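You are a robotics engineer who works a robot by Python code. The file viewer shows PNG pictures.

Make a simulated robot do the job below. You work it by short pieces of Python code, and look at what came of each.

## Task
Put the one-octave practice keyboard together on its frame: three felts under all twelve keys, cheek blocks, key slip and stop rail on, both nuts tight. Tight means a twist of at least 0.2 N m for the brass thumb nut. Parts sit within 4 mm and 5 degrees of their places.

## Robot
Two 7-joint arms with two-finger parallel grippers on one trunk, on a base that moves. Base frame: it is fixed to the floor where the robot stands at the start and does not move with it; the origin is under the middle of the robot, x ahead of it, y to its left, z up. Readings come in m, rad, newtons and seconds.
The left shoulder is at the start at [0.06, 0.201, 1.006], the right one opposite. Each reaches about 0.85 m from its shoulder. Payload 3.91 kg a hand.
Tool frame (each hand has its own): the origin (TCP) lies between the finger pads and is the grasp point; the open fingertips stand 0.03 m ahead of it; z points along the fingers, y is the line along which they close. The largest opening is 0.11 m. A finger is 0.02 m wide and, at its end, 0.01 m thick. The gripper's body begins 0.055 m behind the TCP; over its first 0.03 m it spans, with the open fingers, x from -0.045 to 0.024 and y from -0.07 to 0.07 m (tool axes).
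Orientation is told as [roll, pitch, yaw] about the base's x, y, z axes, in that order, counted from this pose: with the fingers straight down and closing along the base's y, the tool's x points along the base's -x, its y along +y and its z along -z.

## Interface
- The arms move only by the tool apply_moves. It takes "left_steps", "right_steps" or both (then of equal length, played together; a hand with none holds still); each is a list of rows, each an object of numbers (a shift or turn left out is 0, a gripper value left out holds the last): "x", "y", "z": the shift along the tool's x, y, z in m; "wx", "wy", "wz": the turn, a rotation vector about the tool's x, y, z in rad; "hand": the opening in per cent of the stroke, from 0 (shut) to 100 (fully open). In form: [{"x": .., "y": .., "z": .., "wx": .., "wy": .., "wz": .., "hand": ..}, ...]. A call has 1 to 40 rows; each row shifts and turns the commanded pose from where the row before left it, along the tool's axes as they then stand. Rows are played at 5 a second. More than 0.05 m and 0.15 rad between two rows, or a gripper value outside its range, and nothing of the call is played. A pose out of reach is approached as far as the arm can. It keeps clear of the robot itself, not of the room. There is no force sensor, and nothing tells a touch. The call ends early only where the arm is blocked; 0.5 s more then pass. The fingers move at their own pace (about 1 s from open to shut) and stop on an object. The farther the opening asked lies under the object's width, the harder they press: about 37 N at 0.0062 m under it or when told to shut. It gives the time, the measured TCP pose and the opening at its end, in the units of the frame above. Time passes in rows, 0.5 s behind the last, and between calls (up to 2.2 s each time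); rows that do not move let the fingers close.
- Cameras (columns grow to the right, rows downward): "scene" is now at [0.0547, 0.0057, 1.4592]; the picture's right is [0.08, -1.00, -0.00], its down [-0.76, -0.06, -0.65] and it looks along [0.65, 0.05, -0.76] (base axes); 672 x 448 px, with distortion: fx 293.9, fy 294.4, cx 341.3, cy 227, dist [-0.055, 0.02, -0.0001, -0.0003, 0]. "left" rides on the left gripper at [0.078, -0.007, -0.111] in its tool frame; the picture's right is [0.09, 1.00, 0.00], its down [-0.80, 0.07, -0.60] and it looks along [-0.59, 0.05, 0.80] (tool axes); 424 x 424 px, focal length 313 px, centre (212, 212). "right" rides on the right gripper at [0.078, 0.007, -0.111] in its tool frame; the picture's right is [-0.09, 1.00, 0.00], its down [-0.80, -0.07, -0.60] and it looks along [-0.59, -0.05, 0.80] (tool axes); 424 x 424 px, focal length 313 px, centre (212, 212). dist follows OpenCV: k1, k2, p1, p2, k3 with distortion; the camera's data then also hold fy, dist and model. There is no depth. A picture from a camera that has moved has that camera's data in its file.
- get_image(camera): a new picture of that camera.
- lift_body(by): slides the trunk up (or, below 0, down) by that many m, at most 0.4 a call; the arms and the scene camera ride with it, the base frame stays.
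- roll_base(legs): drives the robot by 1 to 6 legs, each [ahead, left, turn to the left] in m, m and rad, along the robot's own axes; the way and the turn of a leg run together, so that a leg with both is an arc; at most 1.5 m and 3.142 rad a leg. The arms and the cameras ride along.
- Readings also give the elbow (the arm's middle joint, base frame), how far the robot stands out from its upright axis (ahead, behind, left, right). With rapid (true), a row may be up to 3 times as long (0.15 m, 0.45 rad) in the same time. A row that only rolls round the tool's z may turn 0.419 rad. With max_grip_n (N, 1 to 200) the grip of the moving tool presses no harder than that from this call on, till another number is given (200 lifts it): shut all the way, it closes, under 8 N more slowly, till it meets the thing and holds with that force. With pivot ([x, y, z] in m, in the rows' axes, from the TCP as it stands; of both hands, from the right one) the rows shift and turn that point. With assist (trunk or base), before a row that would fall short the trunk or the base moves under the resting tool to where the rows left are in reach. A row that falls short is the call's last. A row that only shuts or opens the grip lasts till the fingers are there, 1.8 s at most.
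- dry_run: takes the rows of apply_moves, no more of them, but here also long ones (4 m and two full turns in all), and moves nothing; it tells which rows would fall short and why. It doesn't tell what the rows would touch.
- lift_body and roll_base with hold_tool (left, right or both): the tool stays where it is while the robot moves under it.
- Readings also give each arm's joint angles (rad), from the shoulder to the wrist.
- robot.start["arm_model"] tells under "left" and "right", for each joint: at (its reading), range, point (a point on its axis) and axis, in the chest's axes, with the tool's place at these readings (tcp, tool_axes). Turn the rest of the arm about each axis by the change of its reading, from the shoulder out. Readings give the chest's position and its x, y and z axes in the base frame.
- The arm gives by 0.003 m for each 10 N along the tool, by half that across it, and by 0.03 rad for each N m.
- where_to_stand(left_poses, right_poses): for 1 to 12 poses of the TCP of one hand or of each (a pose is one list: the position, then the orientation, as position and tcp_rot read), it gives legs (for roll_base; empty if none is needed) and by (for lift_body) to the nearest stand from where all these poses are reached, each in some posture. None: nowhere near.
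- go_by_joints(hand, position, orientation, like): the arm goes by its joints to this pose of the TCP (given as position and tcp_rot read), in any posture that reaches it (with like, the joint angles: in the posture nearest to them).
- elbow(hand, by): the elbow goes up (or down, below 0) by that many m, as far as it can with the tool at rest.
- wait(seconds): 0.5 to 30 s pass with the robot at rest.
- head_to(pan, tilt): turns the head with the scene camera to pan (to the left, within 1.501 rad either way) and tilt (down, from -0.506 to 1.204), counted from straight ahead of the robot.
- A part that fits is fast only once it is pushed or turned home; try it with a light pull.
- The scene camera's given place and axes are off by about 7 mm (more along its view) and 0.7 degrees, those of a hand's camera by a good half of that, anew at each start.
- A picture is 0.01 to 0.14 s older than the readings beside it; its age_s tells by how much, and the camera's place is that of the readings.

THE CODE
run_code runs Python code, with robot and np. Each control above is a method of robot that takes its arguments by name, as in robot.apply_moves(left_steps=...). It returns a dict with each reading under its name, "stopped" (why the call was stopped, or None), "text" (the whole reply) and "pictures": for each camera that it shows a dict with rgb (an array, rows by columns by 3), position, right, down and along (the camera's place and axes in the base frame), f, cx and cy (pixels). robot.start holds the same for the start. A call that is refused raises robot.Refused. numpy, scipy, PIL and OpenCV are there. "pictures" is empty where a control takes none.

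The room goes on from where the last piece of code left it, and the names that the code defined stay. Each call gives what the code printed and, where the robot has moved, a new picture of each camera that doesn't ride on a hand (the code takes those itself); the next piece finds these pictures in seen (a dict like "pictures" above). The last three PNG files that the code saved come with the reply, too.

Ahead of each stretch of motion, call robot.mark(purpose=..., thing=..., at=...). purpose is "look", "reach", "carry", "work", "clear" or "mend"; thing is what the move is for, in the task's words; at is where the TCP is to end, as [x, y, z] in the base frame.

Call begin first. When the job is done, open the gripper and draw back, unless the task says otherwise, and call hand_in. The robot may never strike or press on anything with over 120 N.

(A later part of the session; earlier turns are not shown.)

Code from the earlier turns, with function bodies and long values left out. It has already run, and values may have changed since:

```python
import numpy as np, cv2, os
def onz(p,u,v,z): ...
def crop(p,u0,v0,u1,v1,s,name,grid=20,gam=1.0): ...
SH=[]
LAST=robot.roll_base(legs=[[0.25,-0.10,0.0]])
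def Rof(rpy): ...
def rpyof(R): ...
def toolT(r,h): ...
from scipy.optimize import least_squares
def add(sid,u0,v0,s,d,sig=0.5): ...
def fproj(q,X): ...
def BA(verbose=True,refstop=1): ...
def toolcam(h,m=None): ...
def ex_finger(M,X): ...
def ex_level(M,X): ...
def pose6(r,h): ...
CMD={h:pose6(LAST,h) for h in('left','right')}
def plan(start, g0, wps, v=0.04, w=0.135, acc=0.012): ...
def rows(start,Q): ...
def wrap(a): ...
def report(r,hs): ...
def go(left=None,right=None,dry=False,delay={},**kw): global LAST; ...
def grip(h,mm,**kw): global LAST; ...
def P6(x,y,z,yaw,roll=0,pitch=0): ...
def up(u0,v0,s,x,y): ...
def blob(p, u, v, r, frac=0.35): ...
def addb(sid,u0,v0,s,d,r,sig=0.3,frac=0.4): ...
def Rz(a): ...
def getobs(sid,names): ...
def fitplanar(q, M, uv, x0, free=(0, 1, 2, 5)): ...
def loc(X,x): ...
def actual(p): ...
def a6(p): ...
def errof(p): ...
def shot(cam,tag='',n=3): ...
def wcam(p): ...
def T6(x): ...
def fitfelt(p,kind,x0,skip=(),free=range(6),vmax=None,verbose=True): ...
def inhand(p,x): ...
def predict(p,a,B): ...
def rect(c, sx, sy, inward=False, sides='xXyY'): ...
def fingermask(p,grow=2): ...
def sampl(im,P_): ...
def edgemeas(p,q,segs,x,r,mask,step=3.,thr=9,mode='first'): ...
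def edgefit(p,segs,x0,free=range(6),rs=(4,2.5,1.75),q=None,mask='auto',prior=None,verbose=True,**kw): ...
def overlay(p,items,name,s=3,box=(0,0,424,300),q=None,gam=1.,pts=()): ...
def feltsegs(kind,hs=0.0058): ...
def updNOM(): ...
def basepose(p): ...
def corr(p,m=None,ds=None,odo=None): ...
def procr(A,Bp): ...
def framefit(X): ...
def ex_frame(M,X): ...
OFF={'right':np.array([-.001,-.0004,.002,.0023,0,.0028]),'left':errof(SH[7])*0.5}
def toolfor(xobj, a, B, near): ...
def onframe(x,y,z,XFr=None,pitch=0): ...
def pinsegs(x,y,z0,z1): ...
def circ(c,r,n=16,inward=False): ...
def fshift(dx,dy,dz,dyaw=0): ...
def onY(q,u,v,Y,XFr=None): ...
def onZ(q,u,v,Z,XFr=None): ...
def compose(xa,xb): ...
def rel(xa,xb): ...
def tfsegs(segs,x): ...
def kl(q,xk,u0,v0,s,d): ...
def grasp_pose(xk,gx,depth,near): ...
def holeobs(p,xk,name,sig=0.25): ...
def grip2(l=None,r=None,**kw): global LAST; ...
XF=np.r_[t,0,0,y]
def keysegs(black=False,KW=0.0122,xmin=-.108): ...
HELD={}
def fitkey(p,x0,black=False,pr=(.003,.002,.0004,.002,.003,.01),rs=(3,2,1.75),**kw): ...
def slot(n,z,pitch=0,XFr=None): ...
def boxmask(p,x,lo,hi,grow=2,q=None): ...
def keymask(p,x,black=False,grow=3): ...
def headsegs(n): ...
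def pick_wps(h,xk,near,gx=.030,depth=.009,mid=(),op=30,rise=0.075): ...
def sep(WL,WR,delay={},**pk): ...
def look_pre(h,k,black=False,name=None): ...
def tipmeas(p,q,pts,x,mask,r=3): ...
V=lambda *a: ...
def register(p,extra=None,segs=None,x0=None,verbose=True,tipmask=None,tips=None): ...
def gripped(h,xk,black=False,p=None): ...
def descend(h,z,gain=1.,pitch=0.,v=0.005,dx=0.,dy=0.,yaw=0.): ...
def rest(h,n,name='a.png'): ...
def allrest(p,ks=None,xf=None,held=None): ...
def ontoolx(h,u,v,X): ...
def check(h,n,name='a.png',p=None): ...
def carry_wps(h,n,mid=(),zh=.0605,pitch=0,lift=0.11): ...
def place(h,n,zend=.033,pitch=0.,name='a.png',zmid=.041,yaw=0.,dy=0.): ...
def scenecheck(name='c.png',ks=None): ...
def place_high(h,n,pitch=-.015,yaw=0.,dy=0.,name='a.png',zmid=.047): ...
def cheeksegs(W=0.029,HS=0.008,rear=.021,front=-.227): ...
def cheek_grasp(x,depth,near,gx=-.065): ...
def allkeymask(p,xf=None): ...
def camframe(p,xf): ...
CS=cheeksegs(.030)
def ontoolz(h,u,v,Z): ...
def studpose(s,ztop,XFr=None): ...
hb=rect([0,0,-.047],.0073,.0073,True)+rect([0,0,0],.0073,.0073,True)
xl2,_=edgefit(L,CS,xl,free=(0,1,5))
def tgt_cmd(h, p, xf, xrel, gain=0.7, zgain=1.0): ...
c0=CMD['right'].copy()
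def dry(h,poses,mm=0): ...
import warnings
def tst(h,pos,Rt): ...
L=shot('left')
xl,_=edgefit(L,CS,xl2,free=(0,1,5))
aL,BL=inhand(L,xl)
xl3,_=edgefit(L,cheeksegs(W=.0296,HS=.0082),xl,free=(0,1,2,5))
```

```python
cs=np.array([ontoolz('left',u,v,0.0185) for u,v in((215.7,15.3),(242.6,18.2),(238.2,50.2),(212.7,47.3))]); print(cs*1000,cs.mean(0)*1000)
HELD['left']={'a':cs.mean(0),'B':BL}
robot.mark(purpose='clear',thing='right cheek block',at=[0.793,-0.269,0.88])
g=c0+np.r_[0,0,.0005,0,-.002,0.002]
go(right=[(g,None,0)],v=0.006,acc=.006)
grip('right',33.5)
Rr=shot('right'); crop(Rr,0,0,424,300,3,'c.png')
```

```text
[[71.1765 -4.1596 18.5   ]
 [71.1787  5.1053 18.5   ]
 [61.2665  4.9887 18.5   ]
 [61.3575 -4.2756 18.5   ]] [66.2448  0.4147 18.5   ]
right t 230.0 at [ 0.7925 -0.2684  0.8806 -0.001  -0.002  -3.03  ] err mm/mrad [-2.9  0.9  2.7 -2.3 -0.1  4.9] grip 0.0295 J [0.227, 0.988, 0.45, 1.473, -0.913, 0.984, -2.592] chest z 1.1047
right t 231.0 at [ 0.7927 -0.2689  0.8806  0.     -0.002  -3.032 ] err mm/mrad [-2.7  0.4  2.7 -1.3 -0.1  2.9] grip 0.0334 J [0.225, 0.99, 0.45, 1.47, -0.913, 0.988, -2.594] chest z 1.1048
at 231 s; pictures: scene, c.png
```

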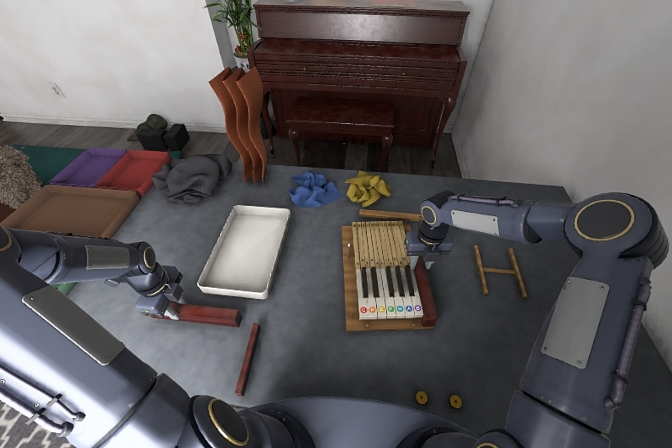

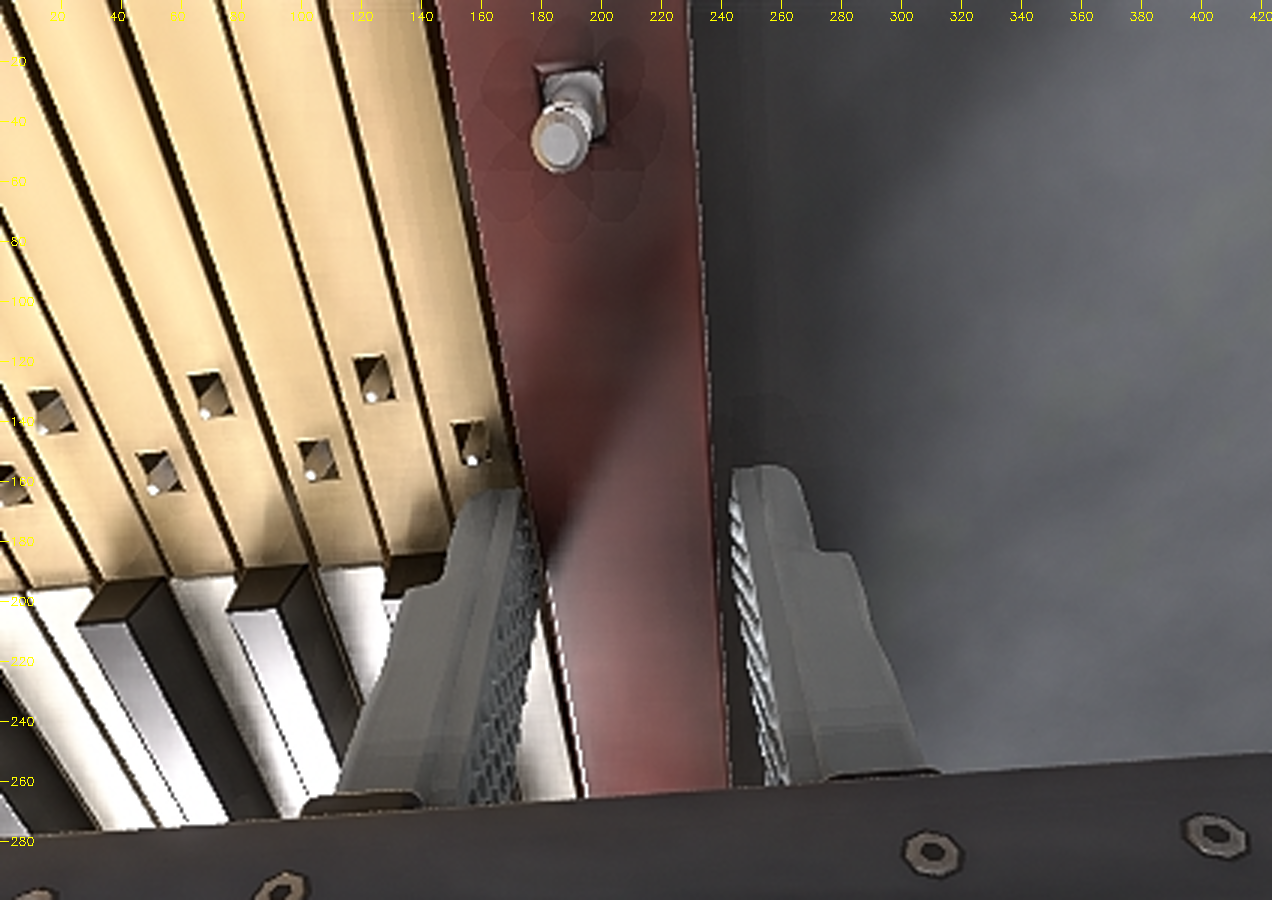

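```python
sc=shot('scene',n=8)
crop(sc,215,310,295,405,12,'c.png',grid=10,gam=0.6)
print([(i,p['cam'],p['stop']) for i,p in enumerate(SH) if p['cam']=='scene'])
# which stored hand pictures have the slip in view?
X=np.array([[0.58,0.145,0.82],[0.44,0.17,0.82]])
for i,p in enumerate(SH):
    if p['cam']=='scene': continue
    q=wcam(p); d=(X-q['position'])@q['along']
    if d.min()<0.03: continue
    uv=fproj(q,X); ok=(uv[:,0]>0)&(uv[:,0]<424)&(uv[:,1]>0)&(uv[:,1]<270)
    if ok.any(): print(i,p['cam'],uv.round(0).tolist(),d.round(2))
```

```text
[(0, 'scene', 0), (3, 'scene', 1), (6, 'scene', 1), (28, 'scene', 1), (32, 'scene', 1), (51, 'scene', 1), (54, 'scene', 1), (59, 'scene', 1), (66, 'scene', 1), (73, 'scene', 1), (77, 'scene', 1), (82, 'scene', 1), (85, 'scene', 1), (94, 'scene', 1), (101, 'scene', 1), (107, 'scene', 1), (110, 'scene', 1), (116, 'scene', 1), (126, 'scene', 1), (128, 'scene', 1), (129, 'scene', 1), (132, 'scene', 1)]
1 left [[296.0, 184.0], [348.0, 80.0]] [0.44 0.35]
at 231 s; pictures: c.png
```

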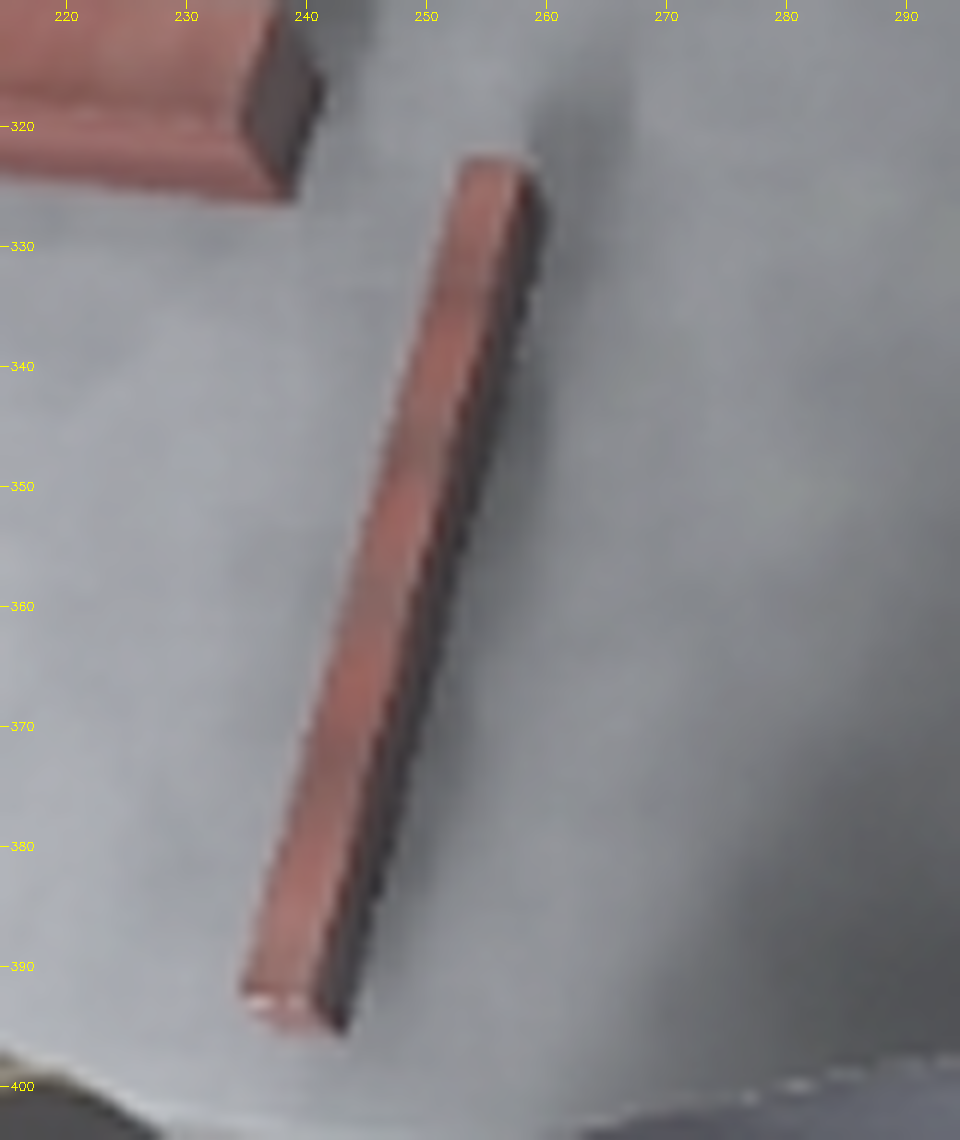

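```python
q=corr(sc); U=lambda x,y:up(215,310,12,x,y)
br_near=onz(q,*U(346,1036),0.8005); br_far=onz(q,*U(550,212),0.8005)
print(br_near,br_far,np.linalg.norm(br_near-br_far))
for H in(.020,.024,.028,.032):
    tn=onz(q,*U(311,1003),0.8005+H); tf=onz(q,*U(524,162),0.8005+H); ln=onz(q,*U(240,995),0.8005+H); lf=onz(q,*U(459,155),0.8005+H)
    print(H,(tn-br_near)*1000,(tf-br_far)*1000,np.linalg.norm(ln-tn).round(4),np.linalg.norm(lf-tf).round(4),np.linalg.norm(tn-tf).round(4))
crop(SH[1],270,50,380,210,7,'c.png',gam=0.7)
```

```text
[0.4366 0.1497 0.8005] [0.6002 0.1514 0.8005] 0.16370020539175087
0.02 [ 1.6861  1.9371 20.    ] [ 2.9333  2.1695 20.    ] 0.0138 0.0145 0.1649
0.024 [ 1.0302  0.6462 24.    ] [ 1.3803  0.868  24.    ] 0.0137 0.0144 0.1641
0.028 [ 0.3742 -0.6448 28.    ] [-0.1727 -0.4335 28.    ] 0.0136 0.0144 0.1632
0.032 [-0.2817 -1.9357 32.    ] [-1.7257 -1.735  32.    ] 0.0135 0.0143 0.1623
at 231 s; pictures: c.png
```

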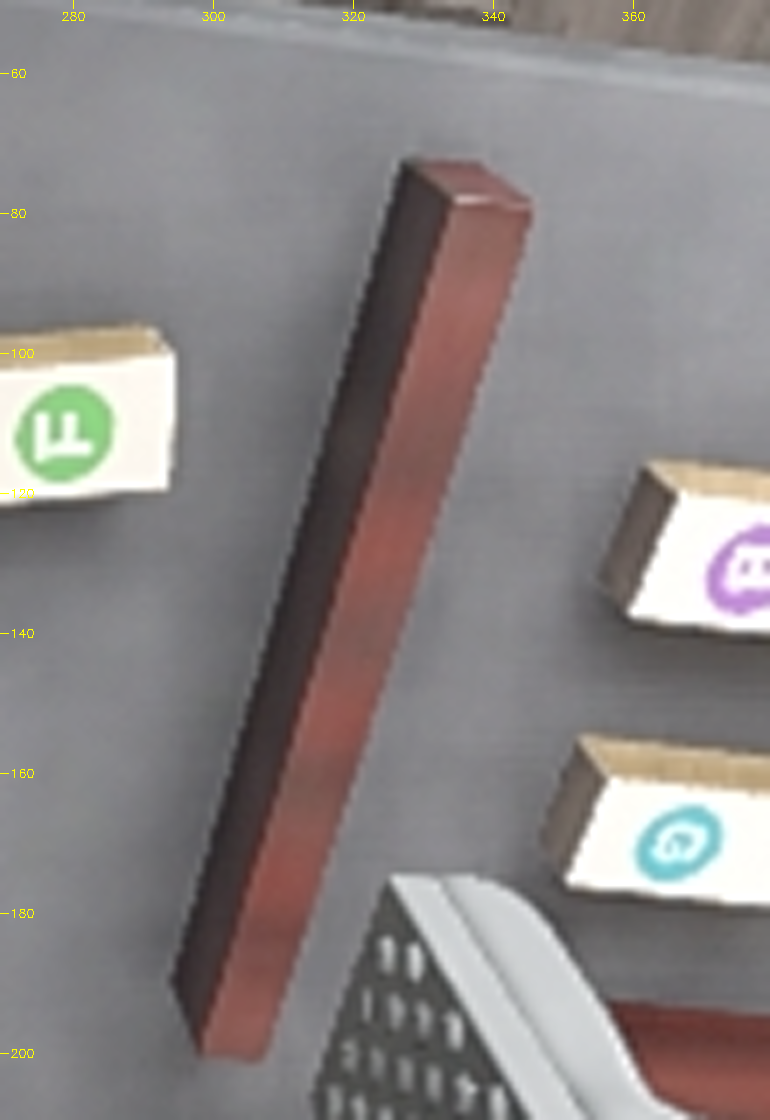

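```python
aL,BL=HELD['left']['a'],HELD['left']['B']
xt=studpose('L',.1185)
gL=toolfor(xt,aL,BL,-3.03)-OFF['left']; print(gL)
cl=CMD['left'].copy()
w1=cl.copy(); w1[2]=0.975
w2=gL.copy(); w2[2]=0.975
WL=[(w1,None,.05),(w2,None,.02),(gL,None,0)]
cr=CMD['right'].copy()
r1=cr.copy(); r1[2]=0.955
r2=P6(0.905,-0.27,0.965,1.535)
WR=[(r1,None,.03),(r2,45,0)]
sep(WL,WR)
go(left=WL,right=WR,dry=True)
```

```text
[ 0.7699 -0.0726  0.9546  0.0027  0.002  -3.0251]
least hand distance 0.239 row 16 of 18
18 rows: every row is in reach
at 231 s; pictures: scene
```

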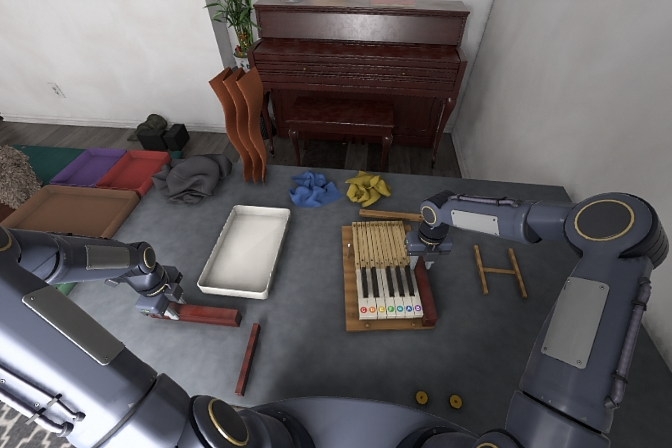

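```python
robot.mark(purpose='carry',thing='left cheek block',at=list(np.round(gL[:3],4)))
go(left=WL,right=WR,v=0.035,w=0.12,acc=0.01)
L=shot('left'); Rr=shot('right')
xb=predict(L,aL,BL)
bm=boxmask(L,xb,(-.228,-.016,-.047),(.022,.016,0),grow=3)
xf=register(L,allkeymask(L)|bm,tipmask=bm)
print(xf-XF, rel(xf,xb)*1000, errof(L)*1000)
sgL=circ([.1868,.099,.0645],.003)
overlay(L,[(CS,xb),(sgL,xf)],'o.png',s=3,box=(0,0,424,300))
overlay(L,[(hb,xb),(sgL,xf)],'c.png',s=16,box=(205,5,255,55),gam=0.6)
crop(Rr,0,0,424,300,3,'d.png')
```

```text
left t 236.2 at [ 0.7711 -0.0703  0.9569  0.006   0.003  -3.018 ] err mm/mrad [1.2 2.3 2.3 3.3 1.  7.1] grip 0.0294 J [-0.024, 0.97, 0.56, 1.449, -0.873, 1.15, -2.101] chest z 1.1063
right t 236.2 at [ 0.9026 -0.2687  0.9673  0.     -0.004   1.543 ] err mm/mrad [-2.4  1.3  2.3  0.  -4.   8. ] grip 0.0452 J [-0.012, 1.091, 0.225, 0.84, -0.565, 1.309, -1.253] chest z 1.1063
reg n 0 tips 8 med nan tip rms 0.17 sd [0.07 0.21 0.25 1.02]
[ 0.0003  0.0008  0.001   0.      0.     -0.001 ] [187.6174  99.3115 119.4165  -2.8588  -2.9496   5.6201] [0.821  1.928  1.8845 1.8756 1.9332 6.5963]
at 236 s; pictures: scene, o.png, c.png, d.png
```

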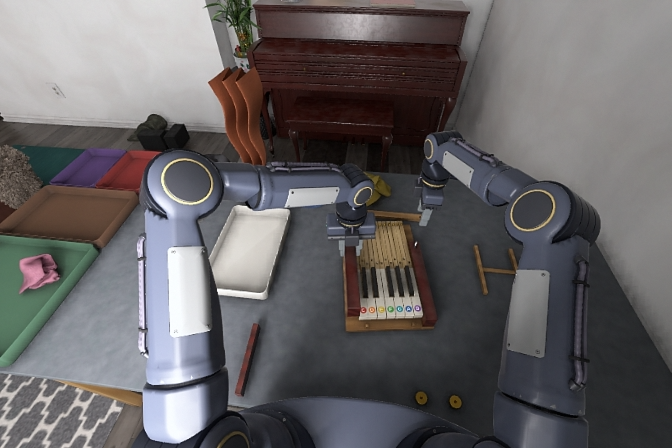

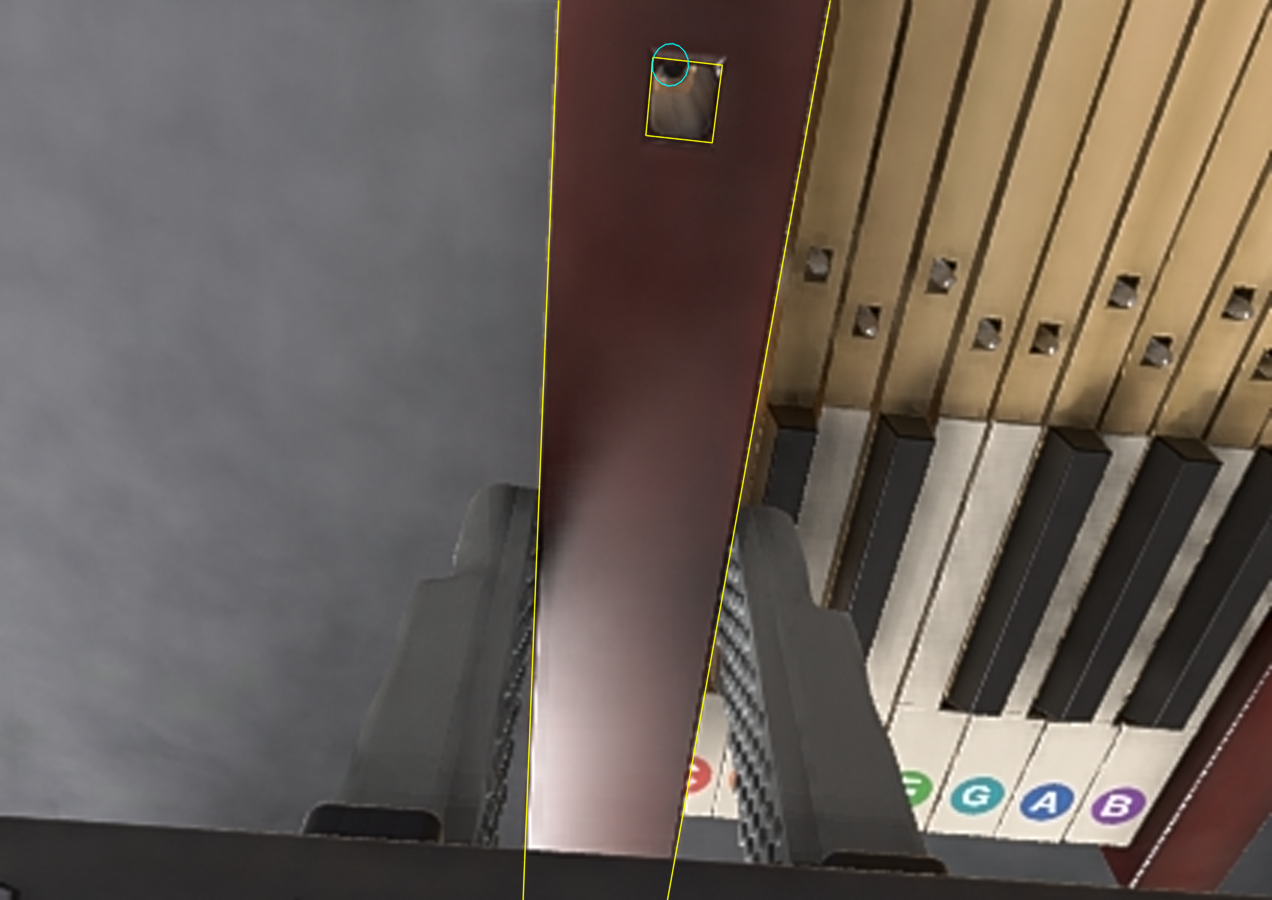

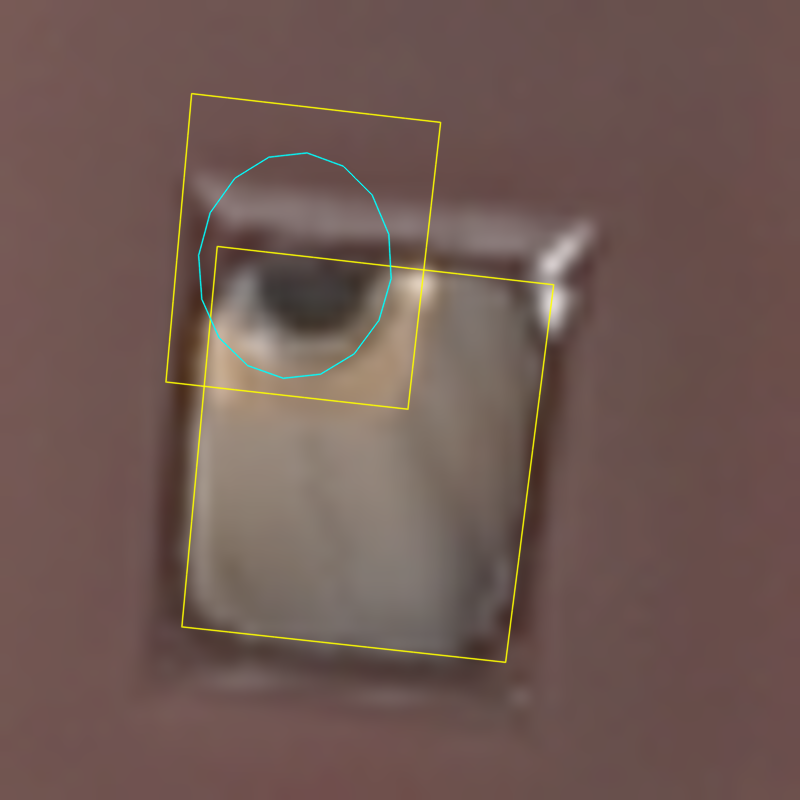

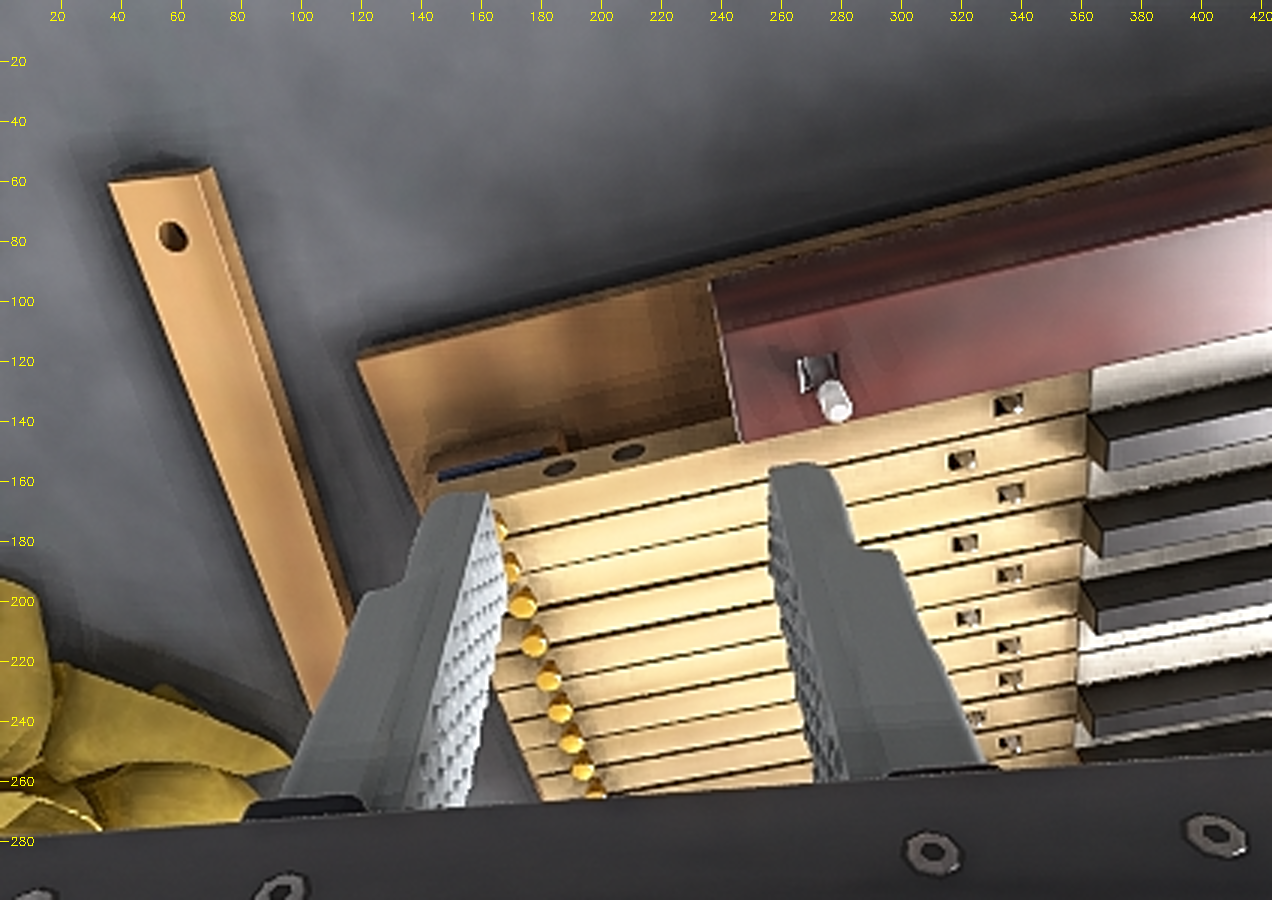

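```python
g,d=tgt_cmd('left',L,xf,[.1872,.0989,.1035,-.001,-.001,0],gain=0.7); print(d*1000)
g1=g.copy(); g1[2]=CMD['left'][2]-.004
robot.mark(purpose='carry',thing='left cheek block',at=[0.770,-0.072,0.879])
go(left=[(g1,None,.002),(g,None,0)],v=0.006,acc=.003)
def lookL():
    global L,xb,xf
    L=shot('left'); xb=predict(L,aL,BL)
    bm=boxmask(L,xb,(-.228,-.016,-.047),(.022,.016,0),grow=3)
    xf=register(L,allkeymask(L)|bm,tipmask=bm)
    print(xf-XF, rel(xf,xb)*1000, errof(L)*1000)
    overlay(L,[(CS,xb),(sgL,xf)],'o.png',s=3,box=(0,0,424,300))
lookL()
overlay(L,[(hb,xb),(sgL,xf)],'c.png',s=16,box=(205,5,255,55),gam=0.6)
```

```text
[ -0.3716  -0.1152 -15.7871  -1.8699  -1.939   -5.6219]
left t 237.5 at [ 0.7694 -0.0703  0.9386  0.006   0.005  -3.027 ] err mm/mrad [-0.3  2.4 -0.2  4.6  4.4  2.1] grip 0.0294 J [-0.021, 0.995, 0.545, 1.461, -0.894, 1.114, -2.098] chest z 1.1063
reg n 0 tips 6 med nan tip rms 0.12 sd [0.09 0.24 0.32 1.12]
[-0.0005 -0.0001  0.0005  0.      0.      0.0008] [187.4665  99.1909 103.1585  -2.8524  -5.7497  -3.43  ] [-0.2138  1.7896  0.7319  3.194   6.0906  3.3007]
at 238 s; pictures: scene, o.png, c.png
```

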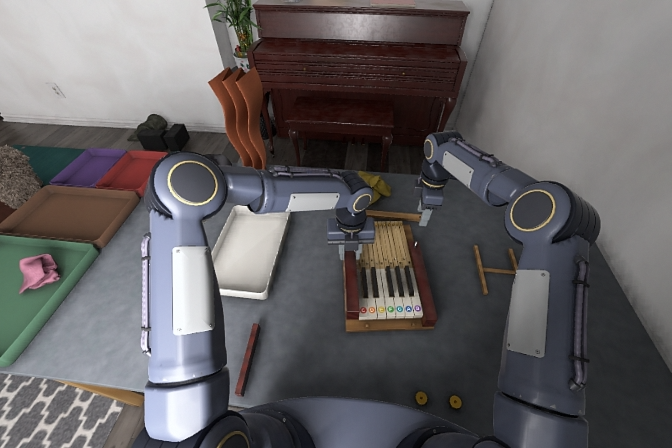

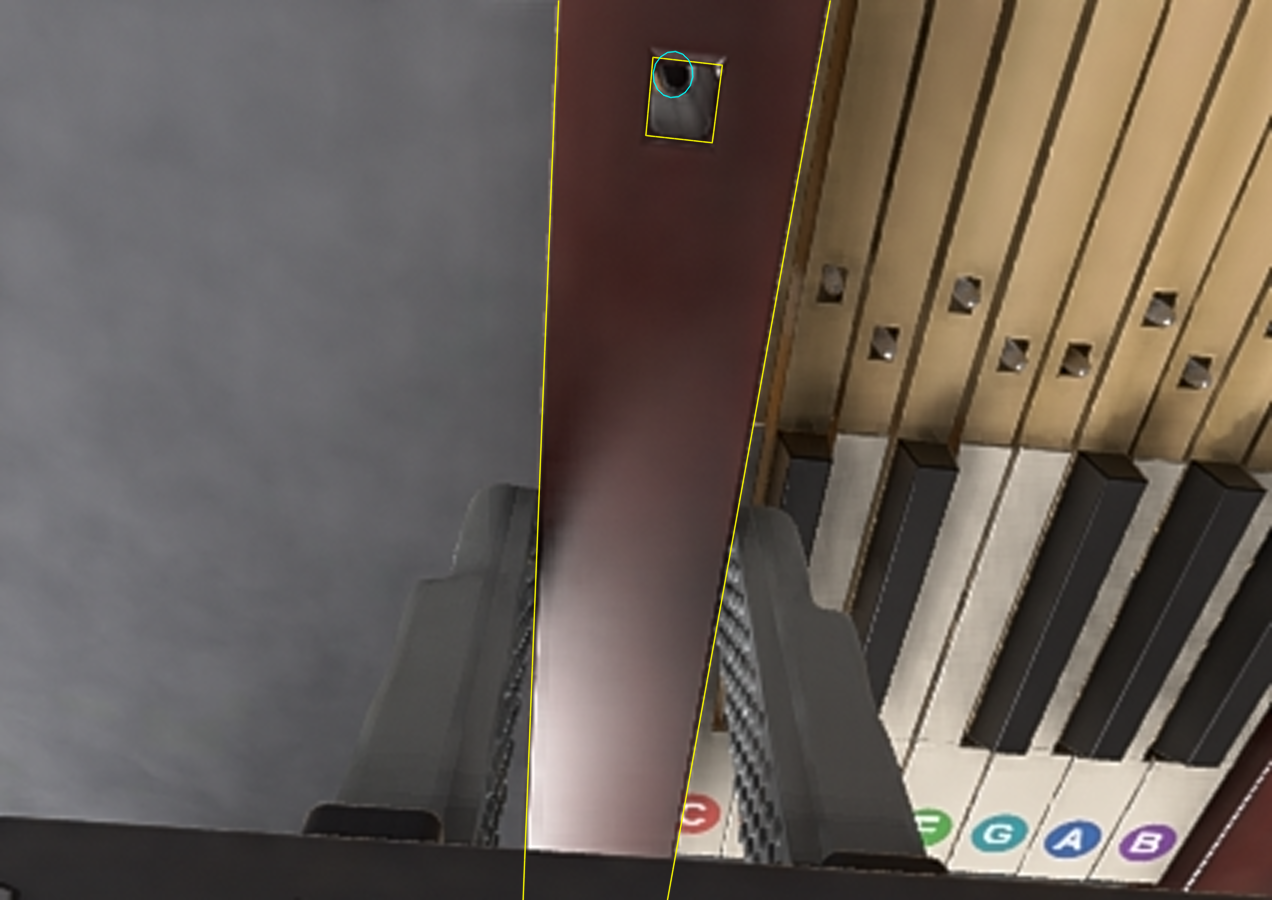

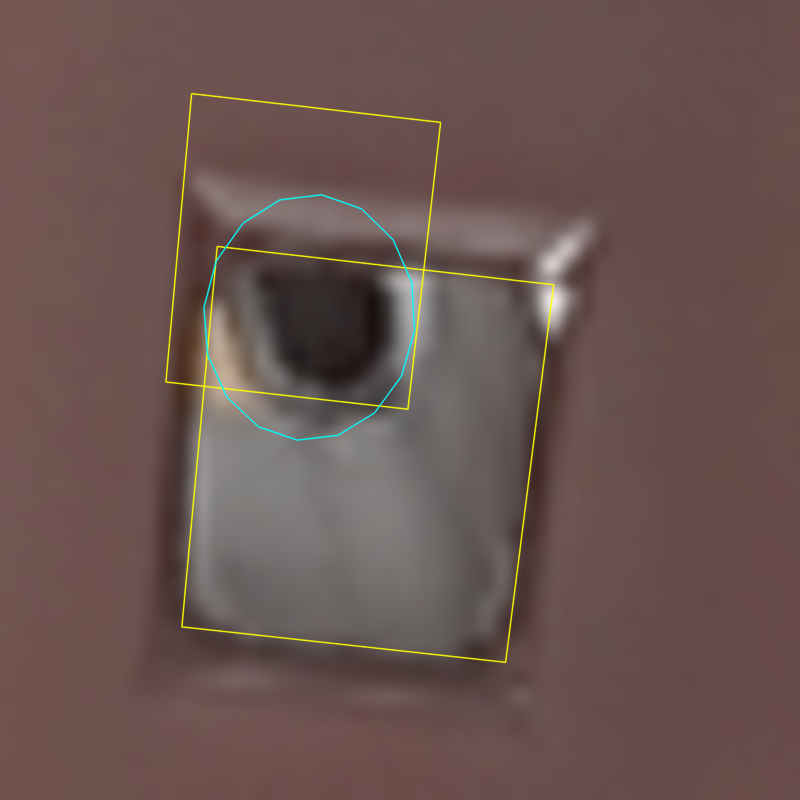

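```python
g,d=tgt_cmd('left',L,xf,[.1871,.0989,.054,-.001,-.003,-.001],gain=0.6); print(d*1000)
g1=g.copy(); g1[2]=CMD['left'][2]-.008
go(left=[(g1,None,.004),(g,None,0)],v=0.012,acc=.004)
lookL()
sc=shot('scene'); crop(sc,320,200,460,340,8,'c.png',gam=0.7)
```

```text
[ -0.2602  -0.5192 -48.9758  -1.868   -2.7391   2.4282]
left t 239.2 at [ 0.7667 -0.0725  0.9081  0.004  -0.002  -3.017 ] err mm/mrad [-2.8  0.5 18.3  3.7 -1.  10.6] grip 0.029 J [-0.019, 1.059, 0.51, 1.454, -0.92, 1.061, -2.079] chest z 1.1067
reg n 0 tips 6 med nan tip rms 0.2 sd [0.1  0.23 0.3  1.08]
[-0.0005 -0.0002  0.0018  0.      0.     -0.001 ] [184.7181  98.6825  70.2933  -0.8915   2.4357   5.8683] [-2.3502  0.4119 18.7145  2.3073 -0.44    9.3108]
at 239 s; pictures: scene, o.png, c.png
```

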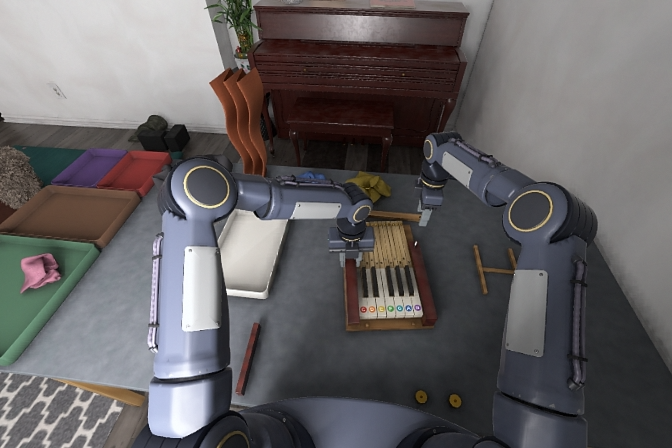

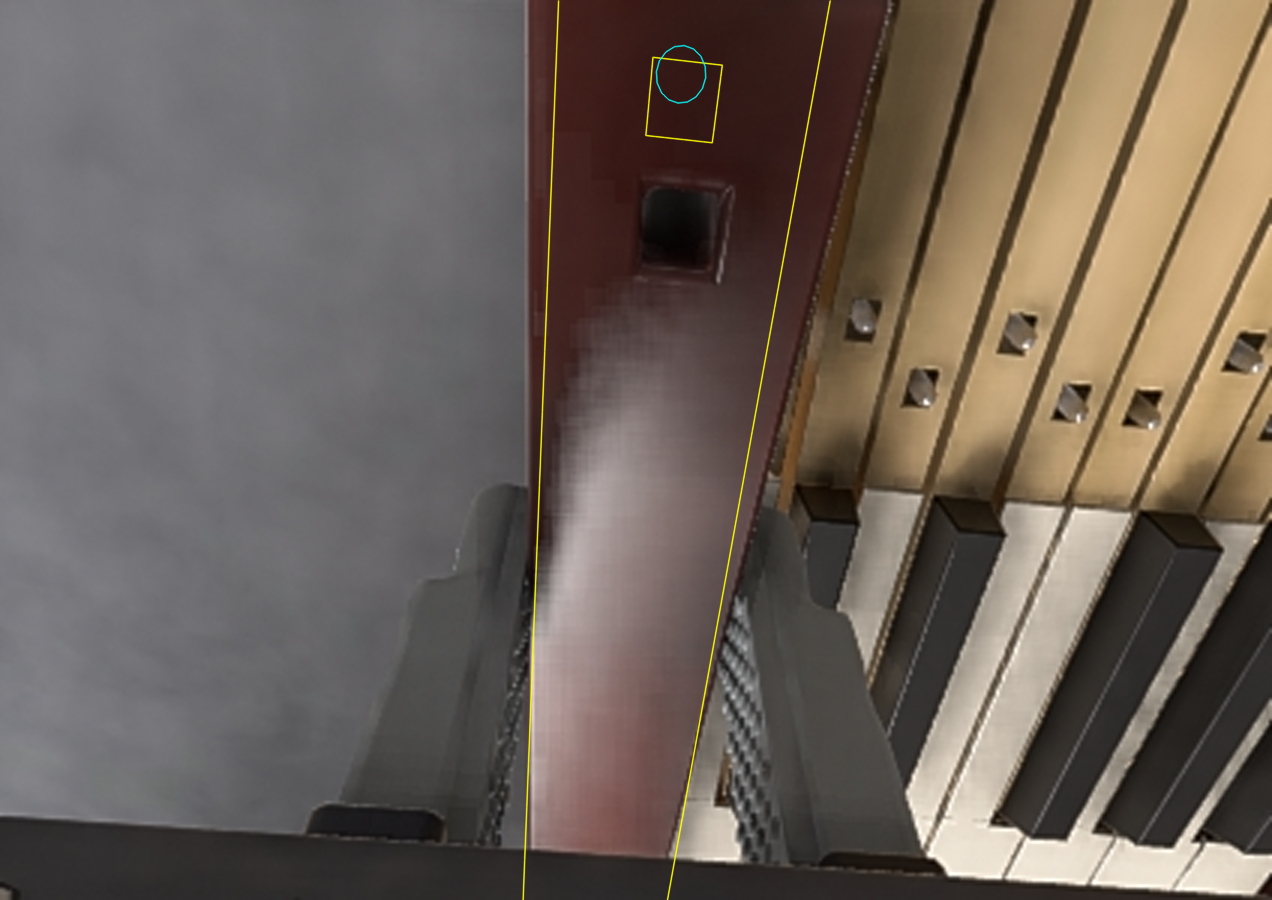

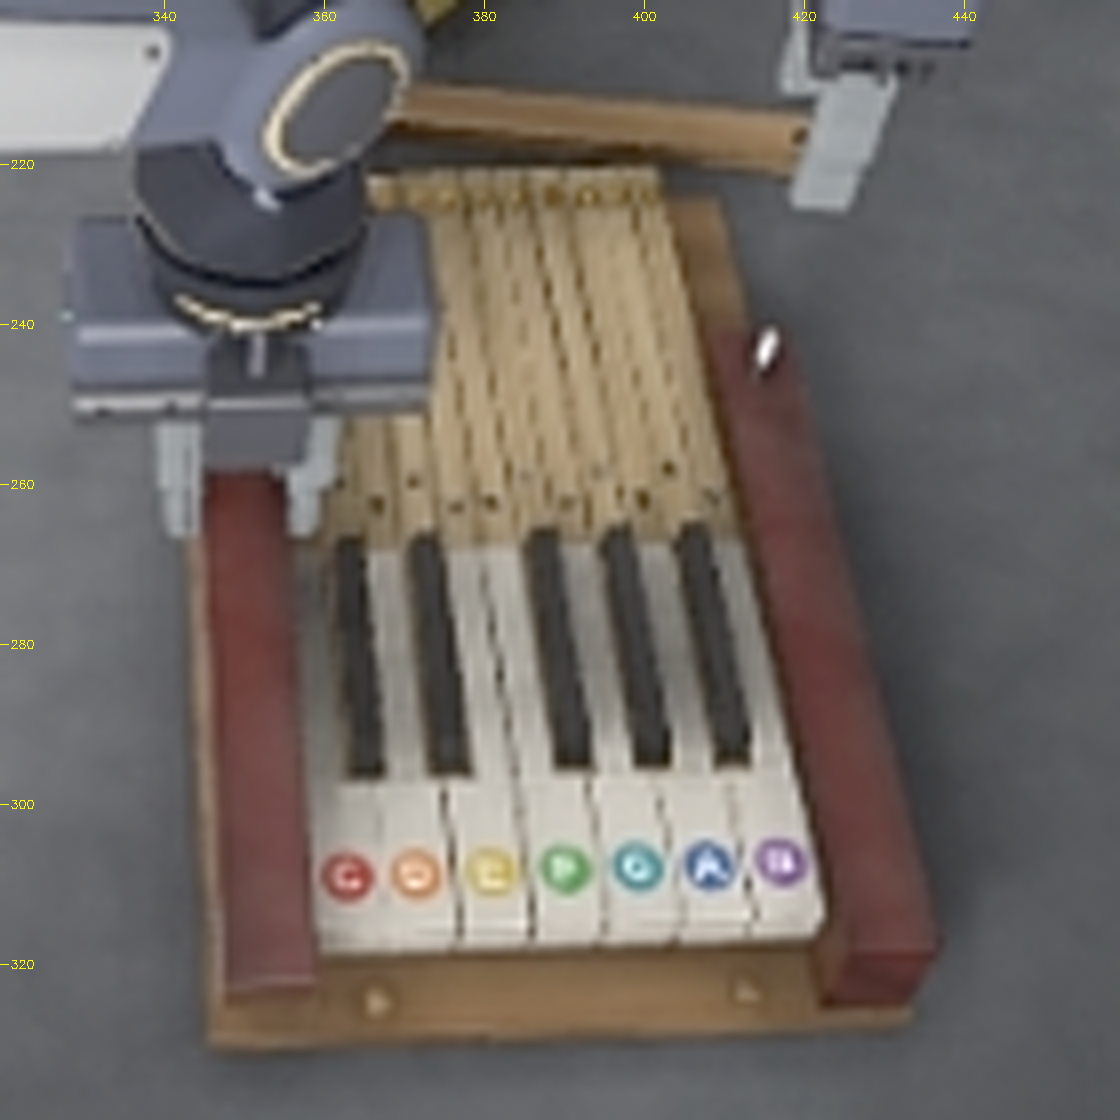

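```python
print(LAST['text'])
t,R=actual(L)
best=None
CS2=cheeksegs(W=.0296,HS=.0082)
cs=[(641/3,180/3),(735/3,186/3),(720/3,284/3),(636/3,278/3)]
def res(x):
    tt,RR=T6(x); P_=np.array([[.0049,.0046,0],[.0049,-.0046,0],[-.0049,-.0046,0],[-.0049,.0046,0]])@RR.T+tt
    e=(fproj(wcam(L),P_)-(np.array(cs)-.33)).ravel()
    f=fproj(corr(sc),np.array([[-.227,.015,0],[-.227,-.015,0]])@RR.T+tt)-np.array([up(320,200,8,222,985),up(320,200,8,318,980)])
    return np.r_[e,f.ravel()*.5,x[3]/.005]
s=least_squares(res,compose(xf,np.r_[.175,.099,.1,0,-.25,0]),x_scale=.001); print(rel(xf,s.x)*1000,s.fun.round(2))
xb2,_=edgefit(L,CS2[4:],s.x,free=(1,2,4,5),prior=np.r_[1,.002,.003,.01,.02,.01])
print(rel(xf,xb2)*1000)
overlay(L,[(CS2,xb2),(sgL,xf)],'o.png',s=3,box=(0,0,424,300),gam=0.7)
overlay(sc,[(CS2,xb2)],'c.png',s=8,box=(320,200,460,340),q=corr(sc),gam=0.7)
```

```text
t: 239.2
left_position: [0.7667, -0.0725, 0.9081]
left_tcp_rot: [0.004, -0.002, -3.017]
left_grip_width: 0.029
left_joint angles: [-0.019, 1.059, 0.51, 1.454, -0.92, 1.061, -2.079]
left_elbow: [0.6088, 0.1498, 1.2628]
right_position: [0.9008, -0.2684, 0.9683]
right_tcp_rot: [0.0, -0.004, 1.543]
right_grip_width: 0.0452
right_joint angles: [-0.012, 1.101, 0.225, 0.827, -0.565, 1.314, -1.258]
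right_elbow: [0.6082, -0.3549, 1.2542]
left joints allow a turn about the tool's z of: [1.047, -6.283]
trunk travel left (down, up): [-0.55, 0.04]
robot x, y, heading: [0.2512, -0.1027, -0.001]
stands out: [0.707, 0.287, 0.329, 0.324]
chest position: [0.2511, -0.1036, 1.1067]
chest axes: [[1.0, -0.0042, 0.0004], [0.0042, 1.0, -0.0001], [-0.0004, 0.0001, 1.0]]
head pan, tilt: [0.08, 0.86]
[ 175.6402   98.4688   94.69      0.2525 -162.7463   14.6901] [ 0.41 -0.27  0.11  0.73  0.12  0.07 -0.75 -0.56  0.36 -0.18  0.59 -0.15  0.05]
fit [ 0.8239 -0.0655  0.9172  0.0003 -0.2605  0.125 ] n 135 med|e| 0.09 inl 0.87 sd [0.01 0.09 2.06 0.37]
[ 175.7148   99.1334   97.5656    0.2525 -260.4694   13.2331]
at 239 s; pictures: o.png, c.png
```

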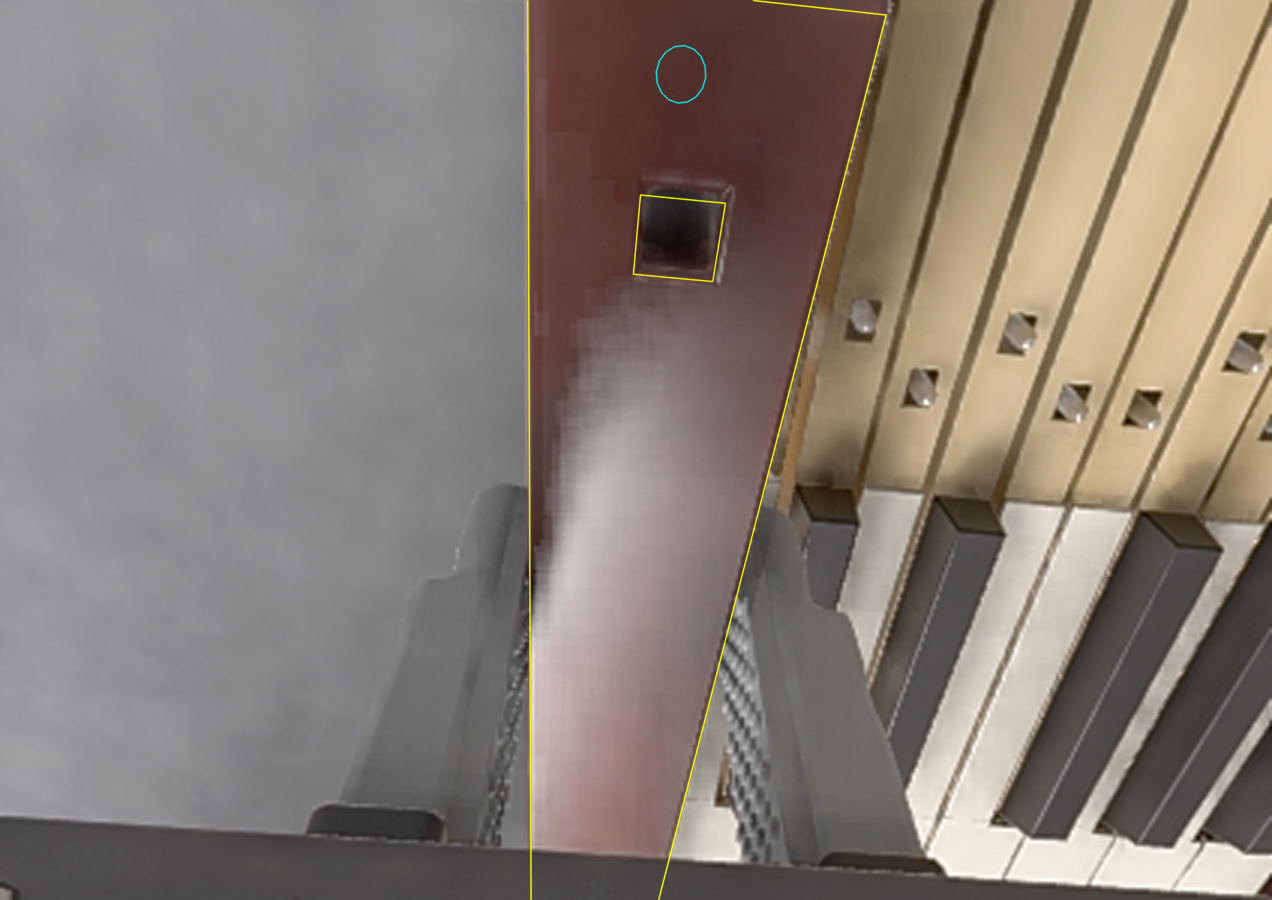

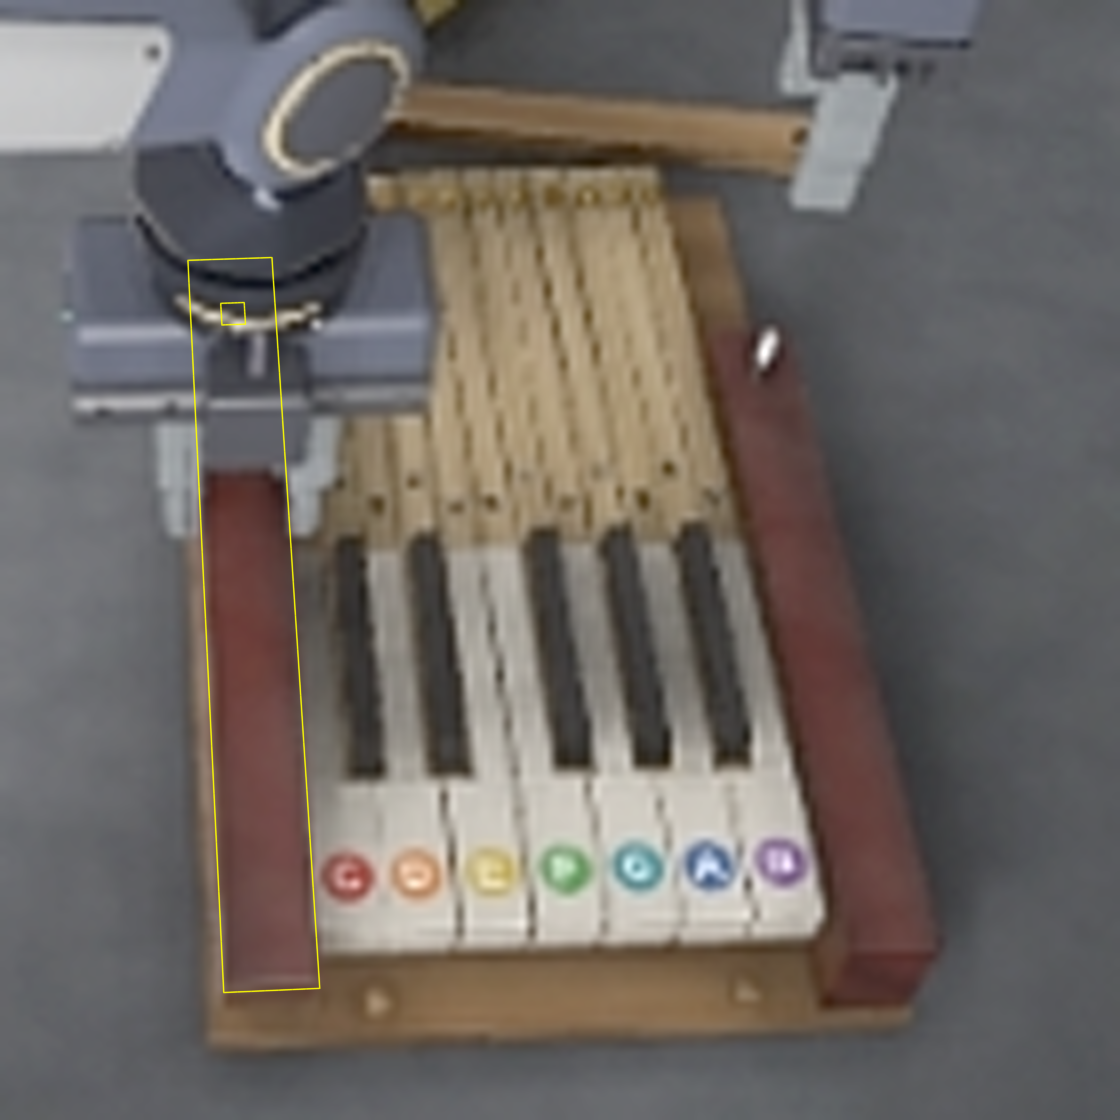

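```python
robot.mark(purpose='mend',thing='left cheek block',at=[0.767,-0.072,0.908])
g=CMD['left'].copy(); g[2]=0.9075; g[0]-=0.001; g[5]+=0.004
go(left=[(g,None,0)],v=0.01,acc=.006)
grip('left',37)
L=shot('left'); sc=shot('scene')
bm=boxmask(L,xb2,(-.228,-.016,-.047),(.022,.016,0),grow=3)
xf=register(L,allkeymask(L)|bm,tipmask=bm); print(xf-XF)
xb3,_=edgefit(L,CS2[4:10],xb2,free=(1,2,4,5),rs=(8,5,3,2),prior=np.r_[1,.002,.003,.01,.02,.01])
print(rel(xf,xb3)*1000)
overlay(L,[(CS2,xb3),(sgL,xf)],'o.png',s=3,box=(0,0,424,300),gam=0.7)
overlay(sc,[(CS2,xb3)],'c.png',s=8,box=(320,200,460,340),q=corr(sc),gam=0.7)
```

```text
left t 240.3 at [ 0.7672 -0.0719  0.9094  0.     -0.015  -3.022 ] err mm/mrad [ -1.3   1.1   1.9  -0.3 -14.    1.6] grip 0.0295 J [-0.019, 1.051, 0.515, 1.456, -0.908, 1.075, -2.089] chest z 1.1067
left t 241.1 at [ 0.7669 -0.0717  0.9087  0.002   0.     -3.023 ] err mm/mrad [-1.6  1.3  1.2  1.7  1.   0.6] grip 0.0363 J [-0.019, 1.045, 0.508, 1.47, -0.922, 1.058, -2.077] chest z 1.107
reg n 0 tips 5 med nan tip rms 0.08 sd [0.11 0.22 0.3  1.14]
[-0.001  -0.0006  0.0008  0.      0.      0.0002]
fit [ 0.8239 -0.0643  0.9173  0.0003 -0.1996  0.0808] n 151 med|e| 0.15 inl 0.81 sd [0.02 0.09 2.61 0.45]
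[ 176.4967  100.5279   98.5977    0.2525 -199.6425  -32.1734]
at 241 s; pictures: scene, o.png, c.png
```

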